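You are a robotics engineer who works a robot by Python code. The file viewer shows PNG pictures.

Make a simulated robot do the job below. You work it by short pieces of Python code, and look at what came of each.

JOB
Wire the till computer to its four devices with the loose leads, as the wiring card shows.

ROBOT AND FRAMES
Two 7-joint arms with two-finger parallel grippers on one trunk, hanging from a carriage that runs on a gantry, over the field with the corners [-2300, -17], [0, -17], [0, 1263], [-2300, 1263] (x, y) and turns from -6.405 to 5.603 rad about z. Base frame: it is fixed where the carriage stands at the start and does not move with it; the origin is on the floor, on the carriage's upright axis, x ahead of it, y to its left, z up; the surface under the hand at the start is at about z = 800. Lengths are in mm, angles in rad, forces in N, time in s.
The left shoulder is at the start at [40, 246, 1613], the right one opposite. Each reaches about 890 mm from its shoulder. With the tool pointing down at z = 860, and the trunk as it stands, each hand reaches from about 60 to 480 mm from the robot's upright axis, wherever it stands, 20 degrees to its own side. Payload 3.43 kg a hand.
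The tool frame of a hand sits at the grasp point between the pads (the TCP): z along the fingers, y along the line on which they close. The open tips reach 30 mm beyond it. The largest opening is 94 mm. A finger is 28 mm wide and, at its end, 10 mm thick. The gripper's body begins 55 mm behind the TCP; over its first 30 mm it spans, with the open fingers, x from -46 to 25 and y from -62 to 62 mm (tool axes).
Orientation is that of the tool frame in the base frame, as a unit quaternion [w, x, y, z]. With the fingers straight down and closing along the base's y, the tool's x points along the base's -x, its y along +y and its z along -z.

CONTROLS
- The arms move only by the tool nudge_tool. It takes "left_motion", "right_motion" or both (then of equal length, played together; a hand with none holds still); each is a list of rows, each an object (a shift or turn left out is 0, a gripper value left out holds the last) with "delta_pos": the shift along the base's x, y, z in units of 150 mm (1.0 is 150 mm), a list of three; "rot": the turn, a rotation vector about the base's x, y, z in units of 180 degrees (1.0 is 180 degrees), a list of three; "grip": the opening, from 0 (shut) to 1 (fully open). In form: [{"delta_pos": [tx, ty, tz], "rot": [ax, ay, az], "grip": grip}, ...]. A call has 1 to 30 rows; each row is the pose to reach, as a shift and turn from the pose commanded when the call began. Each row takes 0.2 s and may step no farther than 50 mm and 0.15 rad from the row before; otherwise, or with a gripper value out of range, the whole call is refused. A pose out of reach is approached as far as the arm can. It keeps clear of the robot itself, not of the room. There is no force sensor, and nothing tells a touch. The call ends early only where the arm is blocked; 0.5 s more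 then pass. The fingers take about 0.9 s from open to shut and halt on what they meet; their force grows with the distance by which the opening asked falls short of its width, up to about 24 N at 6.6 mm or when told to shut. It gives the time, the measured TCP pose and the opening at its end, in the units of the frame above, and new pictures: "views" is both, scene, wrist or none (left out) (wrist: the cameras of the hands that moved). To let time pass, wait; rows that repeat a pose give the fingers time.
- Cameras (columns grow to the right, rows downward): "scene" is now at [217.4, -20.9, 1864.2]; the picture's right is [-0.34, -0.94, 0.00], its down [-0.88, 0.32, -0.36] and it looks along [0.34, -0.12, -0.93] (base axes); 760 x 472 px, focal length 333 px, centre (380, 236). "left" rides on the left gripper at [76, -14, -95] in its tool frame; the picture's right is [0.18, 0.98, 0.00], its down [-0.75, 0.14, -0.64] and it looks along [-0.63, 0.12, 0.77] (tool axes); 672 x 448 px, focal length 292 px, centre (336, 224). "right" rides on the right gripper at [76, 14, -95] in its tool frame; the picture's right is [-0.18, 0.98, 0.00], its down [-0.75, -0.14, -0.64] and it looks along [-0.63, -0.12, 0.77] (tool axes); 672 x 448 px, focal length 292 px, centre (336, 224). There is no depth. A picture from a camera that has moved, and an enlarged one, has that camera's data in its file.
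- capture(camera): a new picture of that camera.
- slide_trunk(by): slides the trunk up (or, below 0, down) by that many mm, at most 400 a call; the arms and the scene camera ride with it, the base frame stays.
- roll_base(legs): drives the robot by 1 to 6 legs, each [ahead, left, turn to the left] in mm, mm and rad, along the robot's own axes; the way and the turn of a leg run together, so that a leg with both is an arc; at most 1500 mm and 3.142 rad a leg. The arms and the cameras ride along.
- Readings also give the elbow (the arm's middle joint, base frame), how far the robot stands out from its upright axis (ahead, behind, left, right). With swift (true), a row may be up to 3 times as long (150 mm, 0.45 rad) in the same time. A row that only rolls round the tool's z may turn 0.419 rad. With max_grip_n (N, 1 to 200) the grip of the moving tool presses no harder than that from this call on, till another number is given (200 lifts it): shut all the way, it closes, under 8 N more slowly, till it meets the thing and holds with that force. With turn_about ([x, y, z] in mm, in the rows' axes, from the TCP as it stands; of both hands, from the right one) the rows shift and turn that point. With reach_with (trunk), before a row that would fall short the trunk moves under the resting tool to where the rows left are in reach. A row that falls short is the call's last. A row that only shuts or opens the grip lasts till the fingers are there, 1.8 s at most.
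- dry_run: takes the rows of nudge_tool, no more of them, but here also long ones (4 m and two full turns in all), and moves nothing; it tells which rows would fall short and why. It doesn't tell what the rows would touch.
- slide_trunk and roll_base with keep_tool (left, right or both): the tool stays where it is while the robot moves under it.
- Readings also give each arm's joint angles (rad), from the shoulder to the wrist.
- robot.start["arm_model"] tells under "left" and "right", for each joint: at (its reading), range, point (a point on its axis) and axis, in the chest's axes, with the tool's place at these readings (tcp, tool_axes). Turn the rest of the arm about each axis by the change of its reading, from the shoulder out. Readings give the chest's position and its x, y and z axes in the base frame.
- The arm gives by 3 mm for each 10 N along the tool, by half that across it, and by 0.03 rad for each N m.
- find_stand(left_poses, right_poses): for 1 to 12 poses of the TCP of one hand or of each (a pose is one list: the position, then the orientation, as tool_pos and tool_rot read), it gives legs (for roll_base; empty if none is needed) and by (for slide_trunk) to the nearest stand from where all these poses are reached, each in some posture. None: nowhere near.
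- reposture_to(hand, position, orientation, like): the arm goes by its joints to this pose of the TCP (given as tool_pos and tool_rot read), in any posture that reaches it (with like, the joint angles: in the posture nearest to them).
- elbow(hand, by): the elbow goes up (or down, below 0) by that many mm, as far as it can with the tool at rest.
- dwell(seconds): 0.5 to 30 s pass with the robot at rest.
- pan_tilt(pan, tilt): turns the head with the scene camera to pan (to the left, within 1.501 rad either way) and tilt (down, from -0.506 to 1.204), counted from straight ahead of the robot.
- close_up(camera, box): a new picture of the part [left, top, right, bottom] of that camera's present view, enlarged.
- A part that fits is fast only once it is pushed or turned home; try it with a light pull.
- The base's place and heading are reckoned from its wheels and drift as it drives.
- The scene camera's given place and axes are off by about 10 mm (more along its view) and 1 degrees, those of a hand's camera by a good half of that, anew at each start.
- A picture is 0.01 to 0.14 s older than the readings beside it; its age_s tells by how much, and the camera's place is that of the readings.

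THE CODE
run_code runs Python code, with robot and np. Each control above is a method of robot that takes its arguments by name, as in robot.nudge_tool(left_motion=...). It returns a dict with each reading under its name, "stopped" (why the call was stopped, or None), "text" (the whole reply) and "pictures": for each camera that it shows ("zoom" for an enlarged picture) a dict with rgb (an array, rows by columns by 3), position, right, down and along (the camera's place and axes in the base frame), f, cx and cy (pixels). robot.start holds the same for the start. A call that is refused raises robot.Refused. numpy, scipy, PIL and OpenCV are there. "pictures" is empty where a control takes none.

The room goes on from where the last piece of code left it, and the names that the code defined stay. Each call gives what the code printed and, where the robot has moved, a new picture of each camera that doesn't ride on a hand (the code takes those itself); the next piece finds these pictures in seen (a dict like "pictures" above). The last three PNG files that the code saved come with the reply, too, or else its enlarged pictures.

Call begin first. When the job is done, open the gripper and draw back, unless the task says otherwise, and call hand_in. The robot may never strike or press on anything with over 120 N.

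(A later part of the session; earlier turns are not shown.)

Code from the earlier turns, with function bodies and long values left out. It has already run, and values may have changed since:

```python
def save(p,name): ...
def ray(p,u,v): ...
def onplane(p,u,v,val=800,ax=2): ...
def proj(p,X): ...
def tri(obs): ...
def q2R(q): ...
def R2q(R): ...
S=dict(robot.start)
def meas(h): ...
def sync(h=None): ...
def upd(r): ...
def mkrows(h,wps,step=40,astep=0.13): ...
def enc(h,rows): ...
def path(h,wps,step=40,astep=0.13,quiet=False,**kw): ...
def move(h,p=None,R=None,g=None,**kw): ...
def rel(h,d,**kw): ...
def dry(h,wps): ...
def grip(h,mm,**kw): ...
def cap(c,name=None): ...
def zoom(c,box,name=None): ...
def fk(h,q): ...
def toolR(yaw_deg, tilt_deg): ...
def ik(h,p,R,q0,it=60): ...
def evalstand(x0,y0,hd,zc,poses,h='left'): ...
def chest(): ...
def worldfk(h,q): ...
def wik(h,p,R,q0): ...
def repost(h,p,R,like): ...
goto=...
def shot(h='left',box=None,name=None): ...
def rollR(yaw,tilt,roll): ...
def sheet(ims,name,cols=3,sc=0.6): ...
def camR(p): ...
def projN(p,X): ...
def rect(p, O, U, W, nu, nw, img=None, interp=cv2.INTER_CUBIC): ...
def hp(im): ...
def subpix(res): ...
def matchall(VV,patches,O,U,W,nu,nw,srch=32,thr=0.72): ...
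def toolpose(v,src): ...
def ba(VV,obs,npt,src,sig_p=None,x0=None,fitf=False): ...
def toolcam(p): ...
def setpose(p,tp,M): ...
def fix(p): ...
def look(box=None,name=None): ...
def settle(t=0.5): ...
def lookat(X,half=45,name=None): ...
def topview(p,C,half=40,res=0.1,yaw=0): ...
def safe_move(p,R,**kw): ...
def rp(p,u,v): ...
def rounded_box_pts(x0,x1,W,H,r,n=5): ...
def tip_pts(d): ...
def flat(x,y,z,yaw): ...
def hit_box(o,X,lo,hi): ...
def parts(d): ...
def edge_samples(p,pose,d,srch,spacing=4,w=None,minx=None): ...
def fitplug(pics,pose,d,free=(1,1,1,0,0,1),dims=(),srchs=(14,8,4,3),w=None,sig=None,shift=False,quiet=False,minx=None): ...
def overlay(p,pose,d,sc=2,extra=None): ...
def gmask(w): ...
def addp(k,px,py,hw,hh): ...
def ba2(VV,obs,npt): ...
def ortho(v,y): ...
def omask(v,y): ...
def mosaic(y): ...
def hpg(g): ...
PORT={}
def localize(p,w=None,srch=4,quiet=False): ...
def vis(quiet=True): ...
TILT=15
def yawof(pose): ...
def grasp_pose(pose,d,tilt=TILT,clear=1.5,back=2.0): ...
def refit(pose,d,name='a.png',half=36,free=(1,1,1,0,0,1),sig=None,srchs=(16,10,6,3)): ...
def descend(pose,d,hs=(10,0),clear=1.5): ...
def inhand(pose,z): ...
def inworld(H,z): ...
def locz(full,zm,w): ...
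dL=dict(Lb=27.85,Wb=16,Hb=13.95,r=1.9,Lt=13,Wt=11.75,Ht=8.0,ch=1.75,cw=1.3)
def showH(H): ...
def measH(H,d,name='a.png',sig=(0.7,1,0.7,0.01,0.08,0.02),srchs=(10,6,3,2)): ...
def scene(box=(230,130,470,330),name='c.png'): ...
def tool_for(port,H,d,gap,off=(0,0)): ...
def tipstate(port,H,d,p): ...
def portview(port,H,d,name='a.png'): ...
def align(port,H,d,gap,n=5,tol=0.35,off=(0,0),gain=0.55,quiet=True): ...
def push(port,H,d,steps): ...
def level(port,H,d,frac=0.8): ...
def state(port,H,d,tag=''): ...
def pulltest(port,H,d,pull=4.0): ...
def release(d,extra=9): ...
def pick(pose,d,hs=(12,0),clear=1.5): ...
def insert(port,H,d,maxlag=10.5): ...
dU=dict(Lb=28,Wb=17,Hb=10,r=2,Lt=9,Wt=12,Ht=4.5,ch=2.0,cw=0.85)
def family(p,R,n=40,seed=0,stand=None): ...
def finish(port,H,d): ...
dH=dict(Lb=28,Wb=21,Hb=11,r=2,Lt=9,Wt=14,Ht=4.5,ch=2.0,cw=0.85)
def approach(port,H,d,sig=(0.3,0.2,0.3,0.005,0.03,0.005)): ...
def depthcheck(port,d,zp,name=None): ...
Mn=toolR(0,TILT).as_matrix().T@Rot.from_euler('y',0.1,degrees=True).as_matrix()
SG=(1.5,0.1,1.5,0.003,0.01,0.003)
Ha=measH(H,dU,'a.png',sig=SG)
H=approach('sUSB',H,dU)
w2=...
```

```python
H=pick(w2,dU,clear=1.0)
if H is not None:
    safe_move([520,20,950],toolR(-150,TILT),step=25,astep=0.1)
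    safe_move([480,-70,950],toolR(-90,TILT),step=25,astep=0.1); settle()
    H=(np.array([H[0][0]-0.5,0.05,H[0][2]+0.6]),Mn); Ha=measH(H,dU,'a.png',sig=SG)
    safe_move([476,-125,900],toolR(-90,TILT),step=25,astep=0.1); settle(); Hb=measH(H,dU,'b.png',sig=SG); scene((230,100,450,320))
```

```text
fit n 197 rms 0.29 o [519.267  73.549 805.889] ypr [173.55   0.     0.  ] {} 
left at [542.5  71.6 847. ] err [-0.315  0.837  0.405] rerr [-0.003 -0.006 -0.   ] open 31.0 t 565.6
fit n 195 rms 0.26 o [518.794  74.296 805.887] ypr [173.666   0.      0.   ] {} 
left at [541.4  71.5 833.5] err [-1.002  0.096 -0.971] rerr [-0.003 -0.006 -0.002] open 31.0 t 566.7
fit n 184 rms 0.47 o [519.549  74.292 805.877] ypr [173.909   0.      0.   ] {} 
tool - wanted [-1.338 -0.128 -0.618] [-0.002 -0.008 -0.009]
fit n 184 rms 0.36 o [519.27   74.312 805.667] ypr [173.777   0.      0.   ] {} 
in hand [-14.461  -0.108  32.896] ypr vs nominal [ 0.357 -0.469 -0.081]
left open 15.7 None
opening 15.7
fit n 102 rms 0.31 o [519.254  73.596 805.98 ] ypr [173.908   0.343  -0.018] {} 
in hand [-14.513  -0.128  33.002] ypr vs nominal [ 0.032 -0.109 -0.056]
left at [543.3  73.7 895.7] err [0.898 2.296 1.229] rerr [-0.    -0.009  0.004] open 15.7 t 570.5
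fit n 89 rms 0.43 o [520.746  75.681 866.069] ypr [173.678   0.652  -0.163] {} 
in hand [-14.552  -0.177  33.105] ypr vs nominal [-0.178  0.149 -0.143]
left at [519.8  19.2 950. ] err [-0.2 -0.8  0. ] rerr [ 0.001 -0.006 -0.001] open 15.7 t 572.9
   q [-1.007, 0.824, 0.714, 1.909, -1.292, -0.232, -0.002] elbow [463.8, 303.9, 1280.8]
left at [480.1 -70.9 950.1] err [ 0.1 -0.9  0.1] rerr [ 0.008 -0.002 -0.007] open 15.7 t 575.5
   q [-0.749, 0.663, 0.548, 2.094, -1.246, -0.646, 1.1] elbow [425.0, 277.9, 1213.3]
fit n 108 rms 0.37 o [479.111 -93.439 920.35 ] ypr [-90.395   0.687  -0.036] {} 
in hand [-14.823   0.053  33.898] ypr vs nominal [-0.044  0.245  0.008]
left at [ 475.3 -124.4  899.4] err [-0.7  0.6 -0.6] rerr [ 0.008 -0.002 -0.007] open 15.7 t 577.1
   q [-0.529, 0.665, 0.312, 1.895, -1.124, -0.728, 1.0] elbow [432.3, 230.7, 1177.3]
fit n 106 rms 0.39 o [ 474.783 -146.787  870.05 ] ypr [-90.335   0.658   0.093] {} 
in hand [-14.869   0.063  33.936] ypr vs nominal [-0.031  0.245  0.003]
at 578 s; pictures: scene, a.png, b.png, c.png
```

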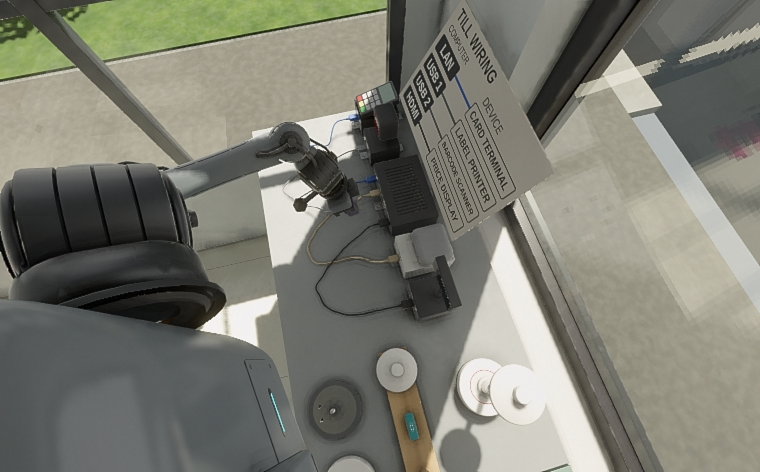

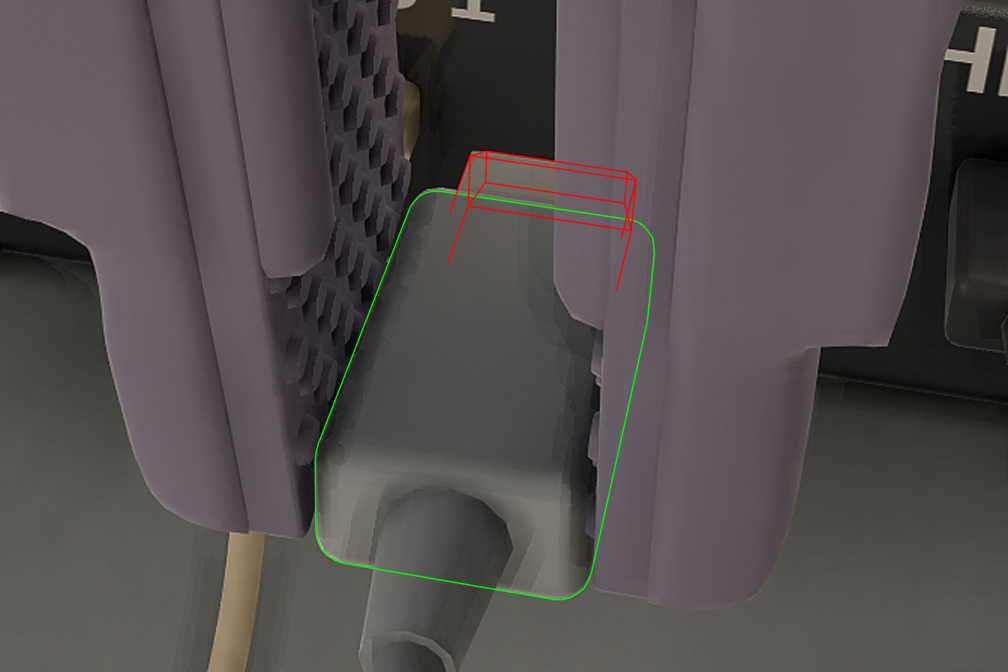

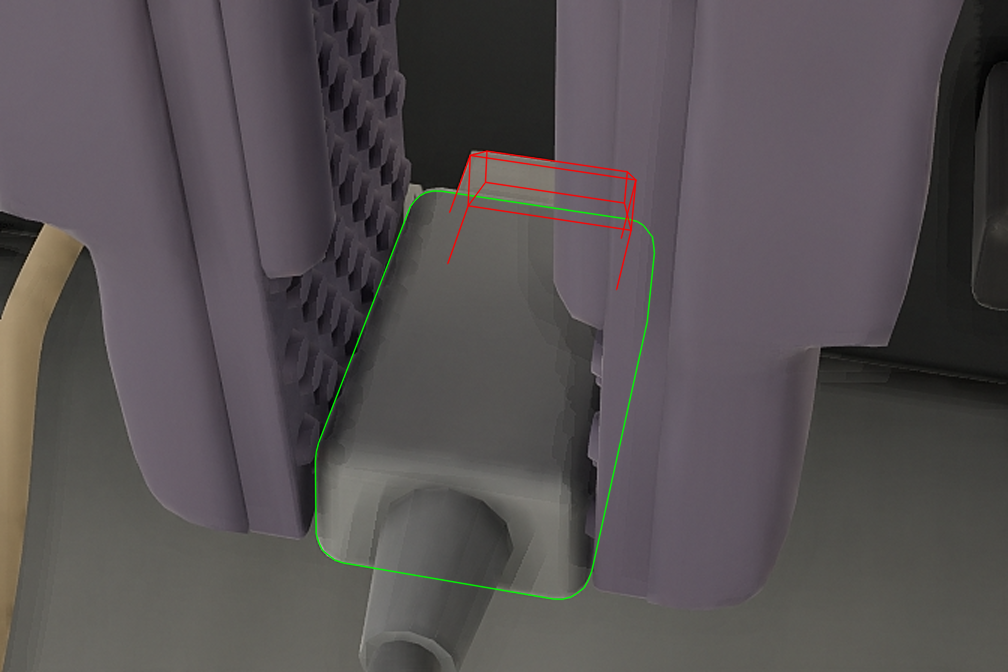

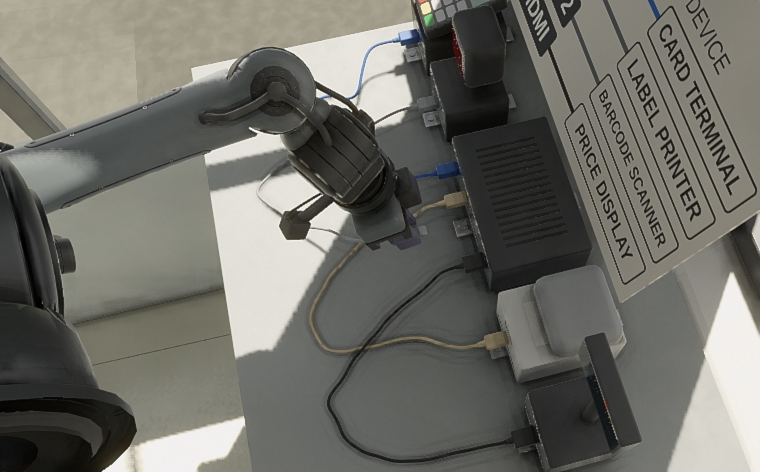

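```python
H=(Hb[0]+[0,0,-0.1],Hb[1]); H=approach('U2',H,dU); p=vis(False)
t,a,lag=state('U2',H,dU)
if 'shift' in p and abs(t[0])<0.8 and abs(t[2])<0.8:
    ok=insert('U2',H,dU,maxlag=9.3); portview('U2',H,dU,'c.png')
```

```text
left at [ 476.2 -140.6  889. ] err [-0.022  1.358 -0.7  ] rerr [ 0.014 -0.001 -0.008] open 15.7 t 578.3
   q [-0.464, 0.661, 0.26, 1.843, -1.105, -0.744, 0.981] elbow [433.1, 216.0, 1173.0]
fit n 105 rms 0.37 o [ 475.148 -163.827  859.559] ypr [-90.305   0.74    0.014] {} 
in hand [-14.806   0.051  33.859] ypr vs nominal [0.012 0.283 0.019]
left at [ 476.8 -167.1  869.1] err [ 0.541 -0.107 -0.625] rerr [ 0.007  0.001 -0.003] open 15.7 t 579.8
   q [-0.372, 0.642, 0.183, 1.74, -1.04, -0.756, 0.913] elbow [432.1, 195.2, 1159.9]
 tip x,gap,z [-0.175 21.656 -1.003] ypr [-0.217  0.314 -0.08 ] loc
 tip x,gap,z [-0.53  11.857  0.153] ypr [-0.222  0.301 -0.081] loc
 tip x,gap,z [-0.53  11.857  0.154] ypr [-0.222  0.302 -0.081] loc
 tip x,gap,z [-0.219  4.067  0.005] ypr [-0.22   0.302 -0.08 ] loc
 tip x,gap,z [-0.441  3.062 -0.02 ] ypr [-0.221  0.311 -0.078] loc
loc n 10 med px 0.01 shift [0.353 0.103 0.002] [-1.293  0.515 -0.267] sd [0.029 0.037 0.03 ]
 tip [-0.441  3.063 -0.02 ] ypr [-0.221  0.312 -0.078] lag [-0.786  0.205 -0.309]
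start tip [-0.44   3.063 -0.019] ypr [-0.221  0.311 -0.079] lag [-0.784  0.205 -0.309]
push 4.0 tip [ 0.248 -0.334 -0.492] ypr [-0.209  0.449 -0.062] lag [-0.331  0.739 -0.714]
push 2.5 tip [ 0.077 -1.583 -0.494] ypr [-0.273  0.58  -0.114] lag [-0.44   1.924 -0.643]
push 2.5 tip [ 0.321 -2.666 -0.531] ypr [-0.276  0.766 -0.063] lag [-0.222  3.246 -0.577]
push 2.5 tip [ 0.29  -3.762 -0.539] ypr [-0.241  0.929 -0.022] lag [-0.292  4.566 -0.494]
level (array([ 0.331, -4.094, -0.541]), array([0.163, 0.332, 0.227])) lag [-0.516  4.162 -0.533]
push 2.5 tip [ 0.332 -4.41  -0.555] ypr [0.156 0.461 0.265] lag [-0.531  6.282 -0.474]
push 2.5 tip [ 0.345 -5.32  -0.58 ] ypr [0.062 0.636 0.197] lag [-0.43   7.783 -0.401]
push 2.5 tip [ 0.345 -9.253 -0.566] ypr [0.077 0.53  0.136] lag [-0.409  6.404 -0.446]
HOME
at 593 s; pictures: scene, a.png, b.png, c.png
```

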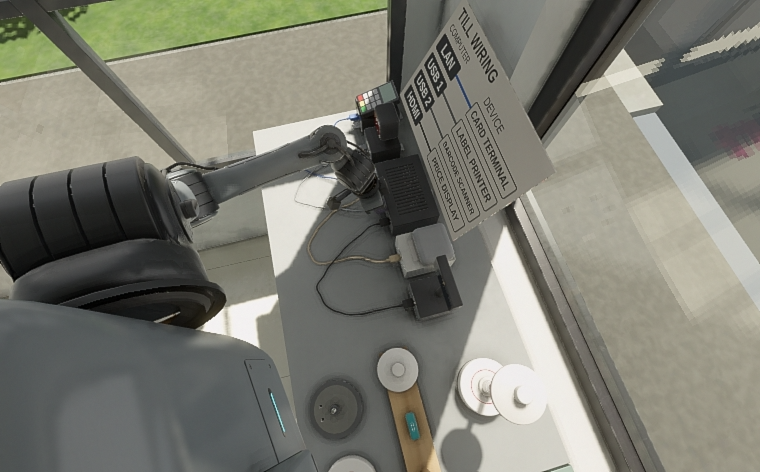

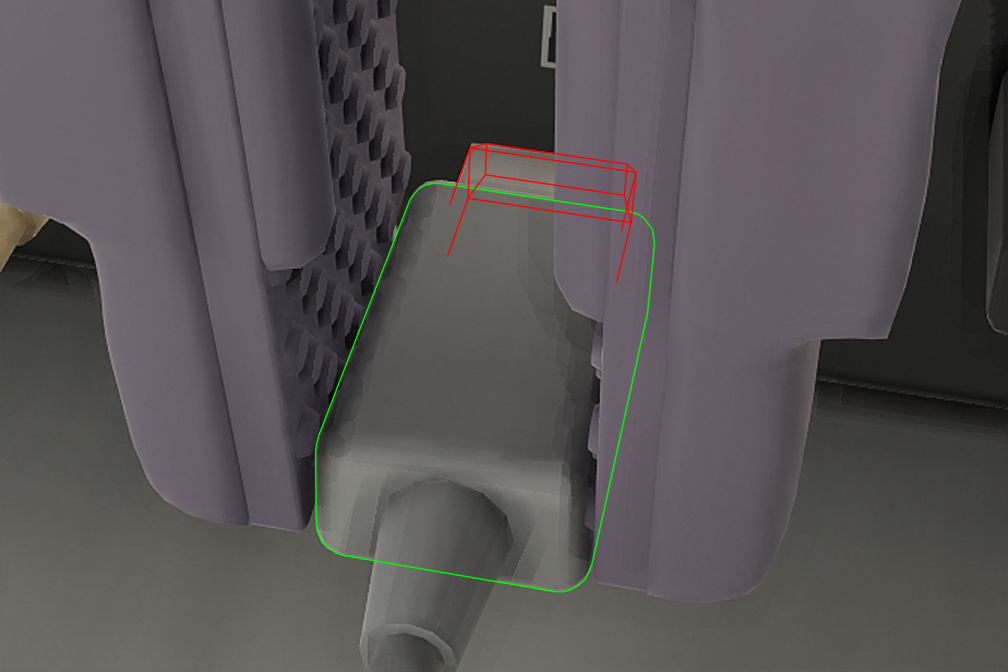

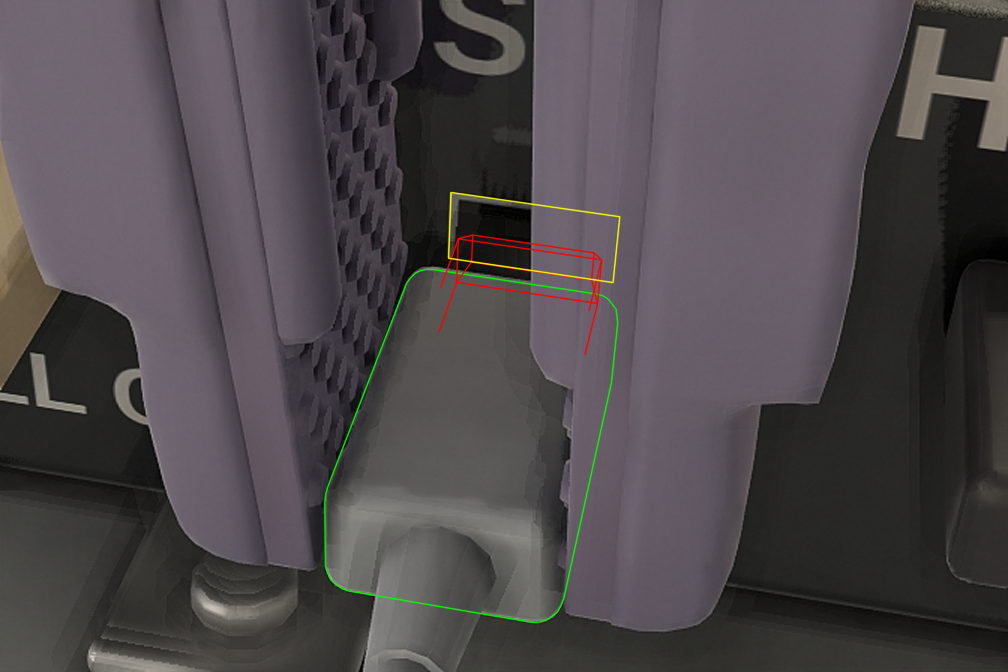

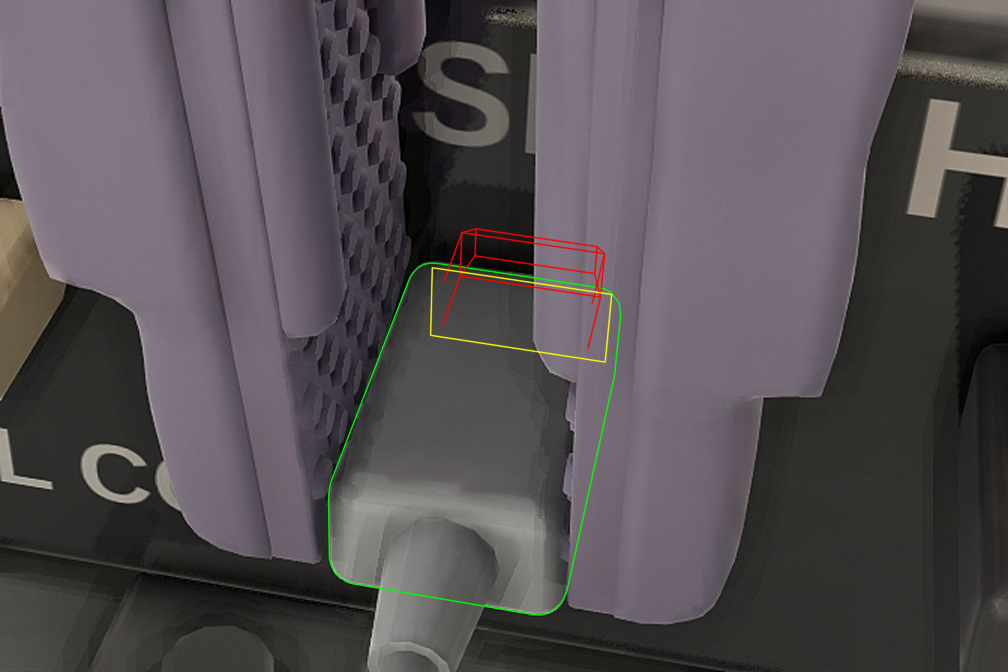

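```python
if finish('U2',H,dU):
    grip('left',94); ims=[]
    for p,ports in [([490,-140,915],[('U1',dU),('U2',dU),('HDMI',dH)]),([560,-140,915],[('LAN',dL)]),([670,-135,915],[('sUSB',dU)]),([765,-120,915],[('tLAN',dL)]),([560,-120,930],[]),([318,-140,915],[('pUSB',dU)]),([200,-140,915],[('dHDMI',dH)])]:
        if not safe_move(p,toolR(-90,15),quiet=True): continue
        if not ports: continue
        settle(); f=localize(look(),quiet=True)
        for n,d in ports:
            zp=setpose(lookat(PORT[n]+[0,12,0],45),*f['T']); depthcheck(n,d,zp); ims.append(zp['rgb'][::-1,::-1])
    sheet(ims,'a.png',3,0.7)
```

```text
in tip [ 0.345 -9.253 -0.566] ypr [0.077 0.53  0.137] lag [-0.408  6.404 -0.447]
more tip [ 0.348 -9.266 -0.587] ypr [0.092 0.668 0.155] lag [-0.423  7.82  -0.39 ]
home tip [ 0.347 -9.266 -0.586] ypr [0.092 0.668 0.155] lag [-0.424  7.82  -0.39 ]
eased tip [ 0.352 -9.268 -0.494] ypr [0.185 0.032 0.124] lag [-0.456  0.819 -0.653]
pulled tip [ 0.352 -9.203 -0.409] ypr [ 0.199 -0.667  0.041] lag [-0.424 -2.766 -0.962]
reseat tip [ 0.343 -9.204 -0.524] ypr [0.17  0.093 0.124] lag [-0.457  4.853 -0.649]
eased tip [ 0.351 -9.216 -0.47 ] ypr [ 0.149 -0.314  0.012] lag [-0.382  1.192 -0.823]
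left open 26.1 None
left at [ 476.6 -163.2  927.7] err [-0.281  0.142 -1.23 ] rerr [ 0.006  0.002 -0.002] open 26.1 t 603.2
left open 94.0 None
   q [-0.471, 0.703, 0.316, 1.881, -1.194, -0.716, 1.07] elbow [447.5, 217.9, 1179.9]
U1 body front to face: 0.23 mm x,z [0.197 0.001]
U2 body front to face: 0.25 mm x,z [0.236 0.001]
HDMI body front to face: 0.36 mm x,z [0.173 0.001]
   q [-0.424, 0.782, 0.368, 1.698, -1.196, -0.595, 0.96] elbow [464.2, 201.8, 1194.7]
LAN body front to face: 0.12 mm x,z [-0.138 -0.   ]
   q [-0.264, 0.92, 0.335, 1.3, -1.18, -0.421, 0.733] elbow [506.8, 163.4, 1224.5]
sUSB body front to face: 0.09 mm x,z [0.208 0.002]
   q [0.072, 1.025, 0.129, 0.782, -1.166, -0.284, 0.431] elbow [538.4, 100.5, 1246.0]
tLAN body front to face: 0.24 mm x,z [ 0.105 -0.   ]
   q [-0.524, 0.794, 0.449, 1.777, -1.216, -0.569, 0.998] elbow [467.2, 222.7, 1206.7]
   q [-0.483, 0.52, 0.005, 2.157, -1.096, -1.087, 1.213] elbow [383.9, 224.0, 1146.2]
pUSB body front to face: 0.12 mm x,z [ 0.215 -0.   ]
   q [-0.358, 0.583, -0.531, 2.204, -0.571, -1.323, 1.119] elbow [394.0, 193.8, 1137.2]
dHDMI body front to face: 0.17 mm x,z [-0.172 -0.002]
at 616 s; pictures: scene, a.png
```

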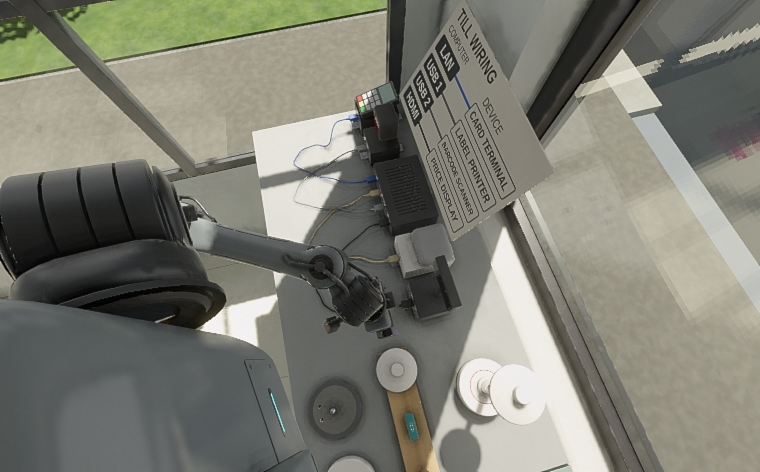

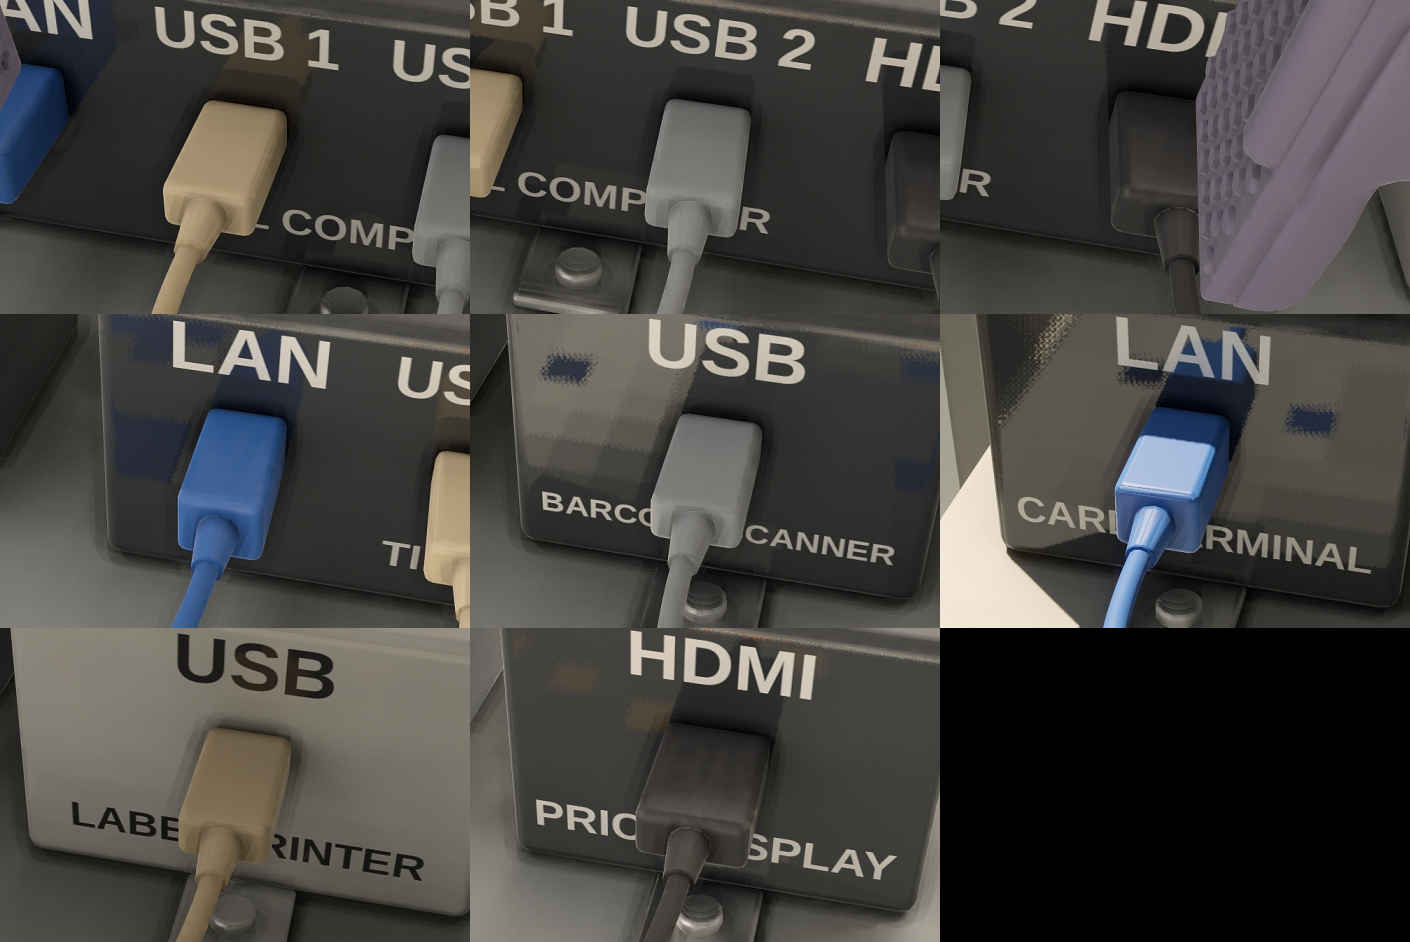

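```python
rel('left',[0,30,0],step=20)
r=upd(robot.slide_trunk(by=190)); sync(); print(r['stopped'],S['left_tool_pos'],S['right_tool_pos'])
goto(-10,480,S['robot x, y, heading'][2])
ok=safe_move([430,430,1130],toolR(-80,15))
r=upd(robot.pan_tilt(pan=0.55,tilt=0.95)); Pf=r['pictures']['scene']; settle(2.0)
u,v=proj(Pf,[480,-200,900]); zoom('scene',[u-170,v-110,u+170,v+110],'a.png'); print(S['left_tool_pos'],S['left_opening'],S['right_tool_pos'],S['right_opening'])
```

```text
left at [ 199.3 -111.   915.1] err [-0.7 -1.   0.1] rerr [ 0.005 -0.007  0.002] open 94.0 t 616.7
None [198.8, -110.9, 1105.0] [-449.1, -360.3, 1517.2]
None [-13.9, 472.3, -1.362]
left at [ 427.7  433.5 1130.9] err [-2.3  3.5  0.9] rerr [-0.004 -0.002 -0.006] open 94.0 t 624.8
   q [-0.836, 1.827, -0.78, 2.29, 0.382, -0.555, 1.513] elbow [577.7, 497.2, 1636.9]
[427.6, 433.6, 1131.1] 94.0 [-453.2, 46.5, 1518.4] 94.0
at 628 s; pictures: scene, a.png
```

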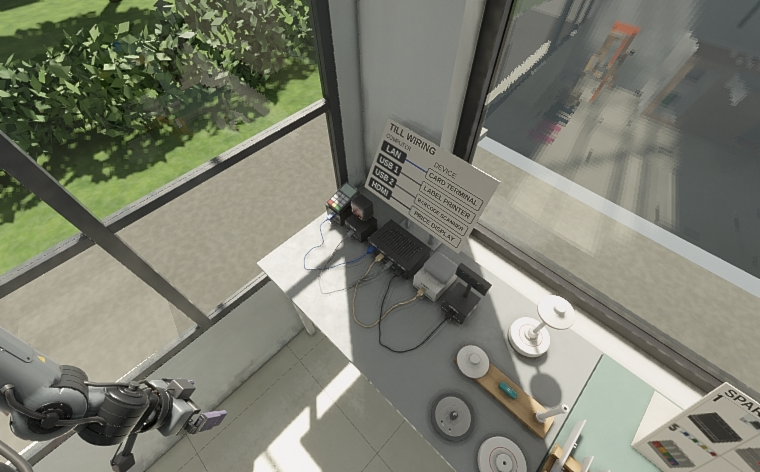

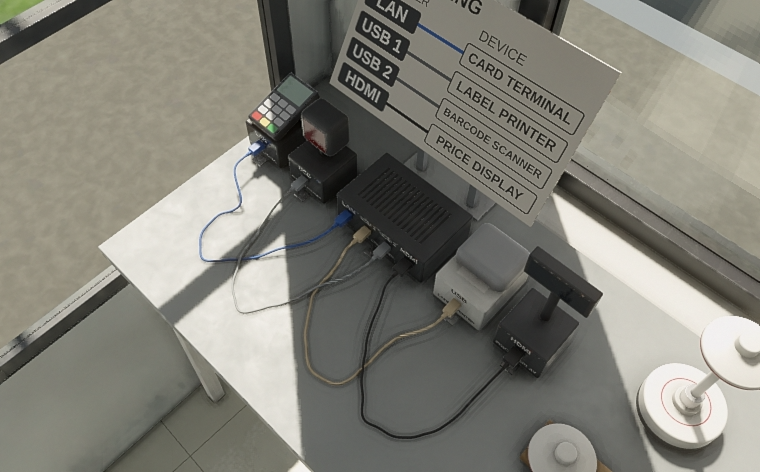

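Request:
hand_in()

```text
Handed in.
```

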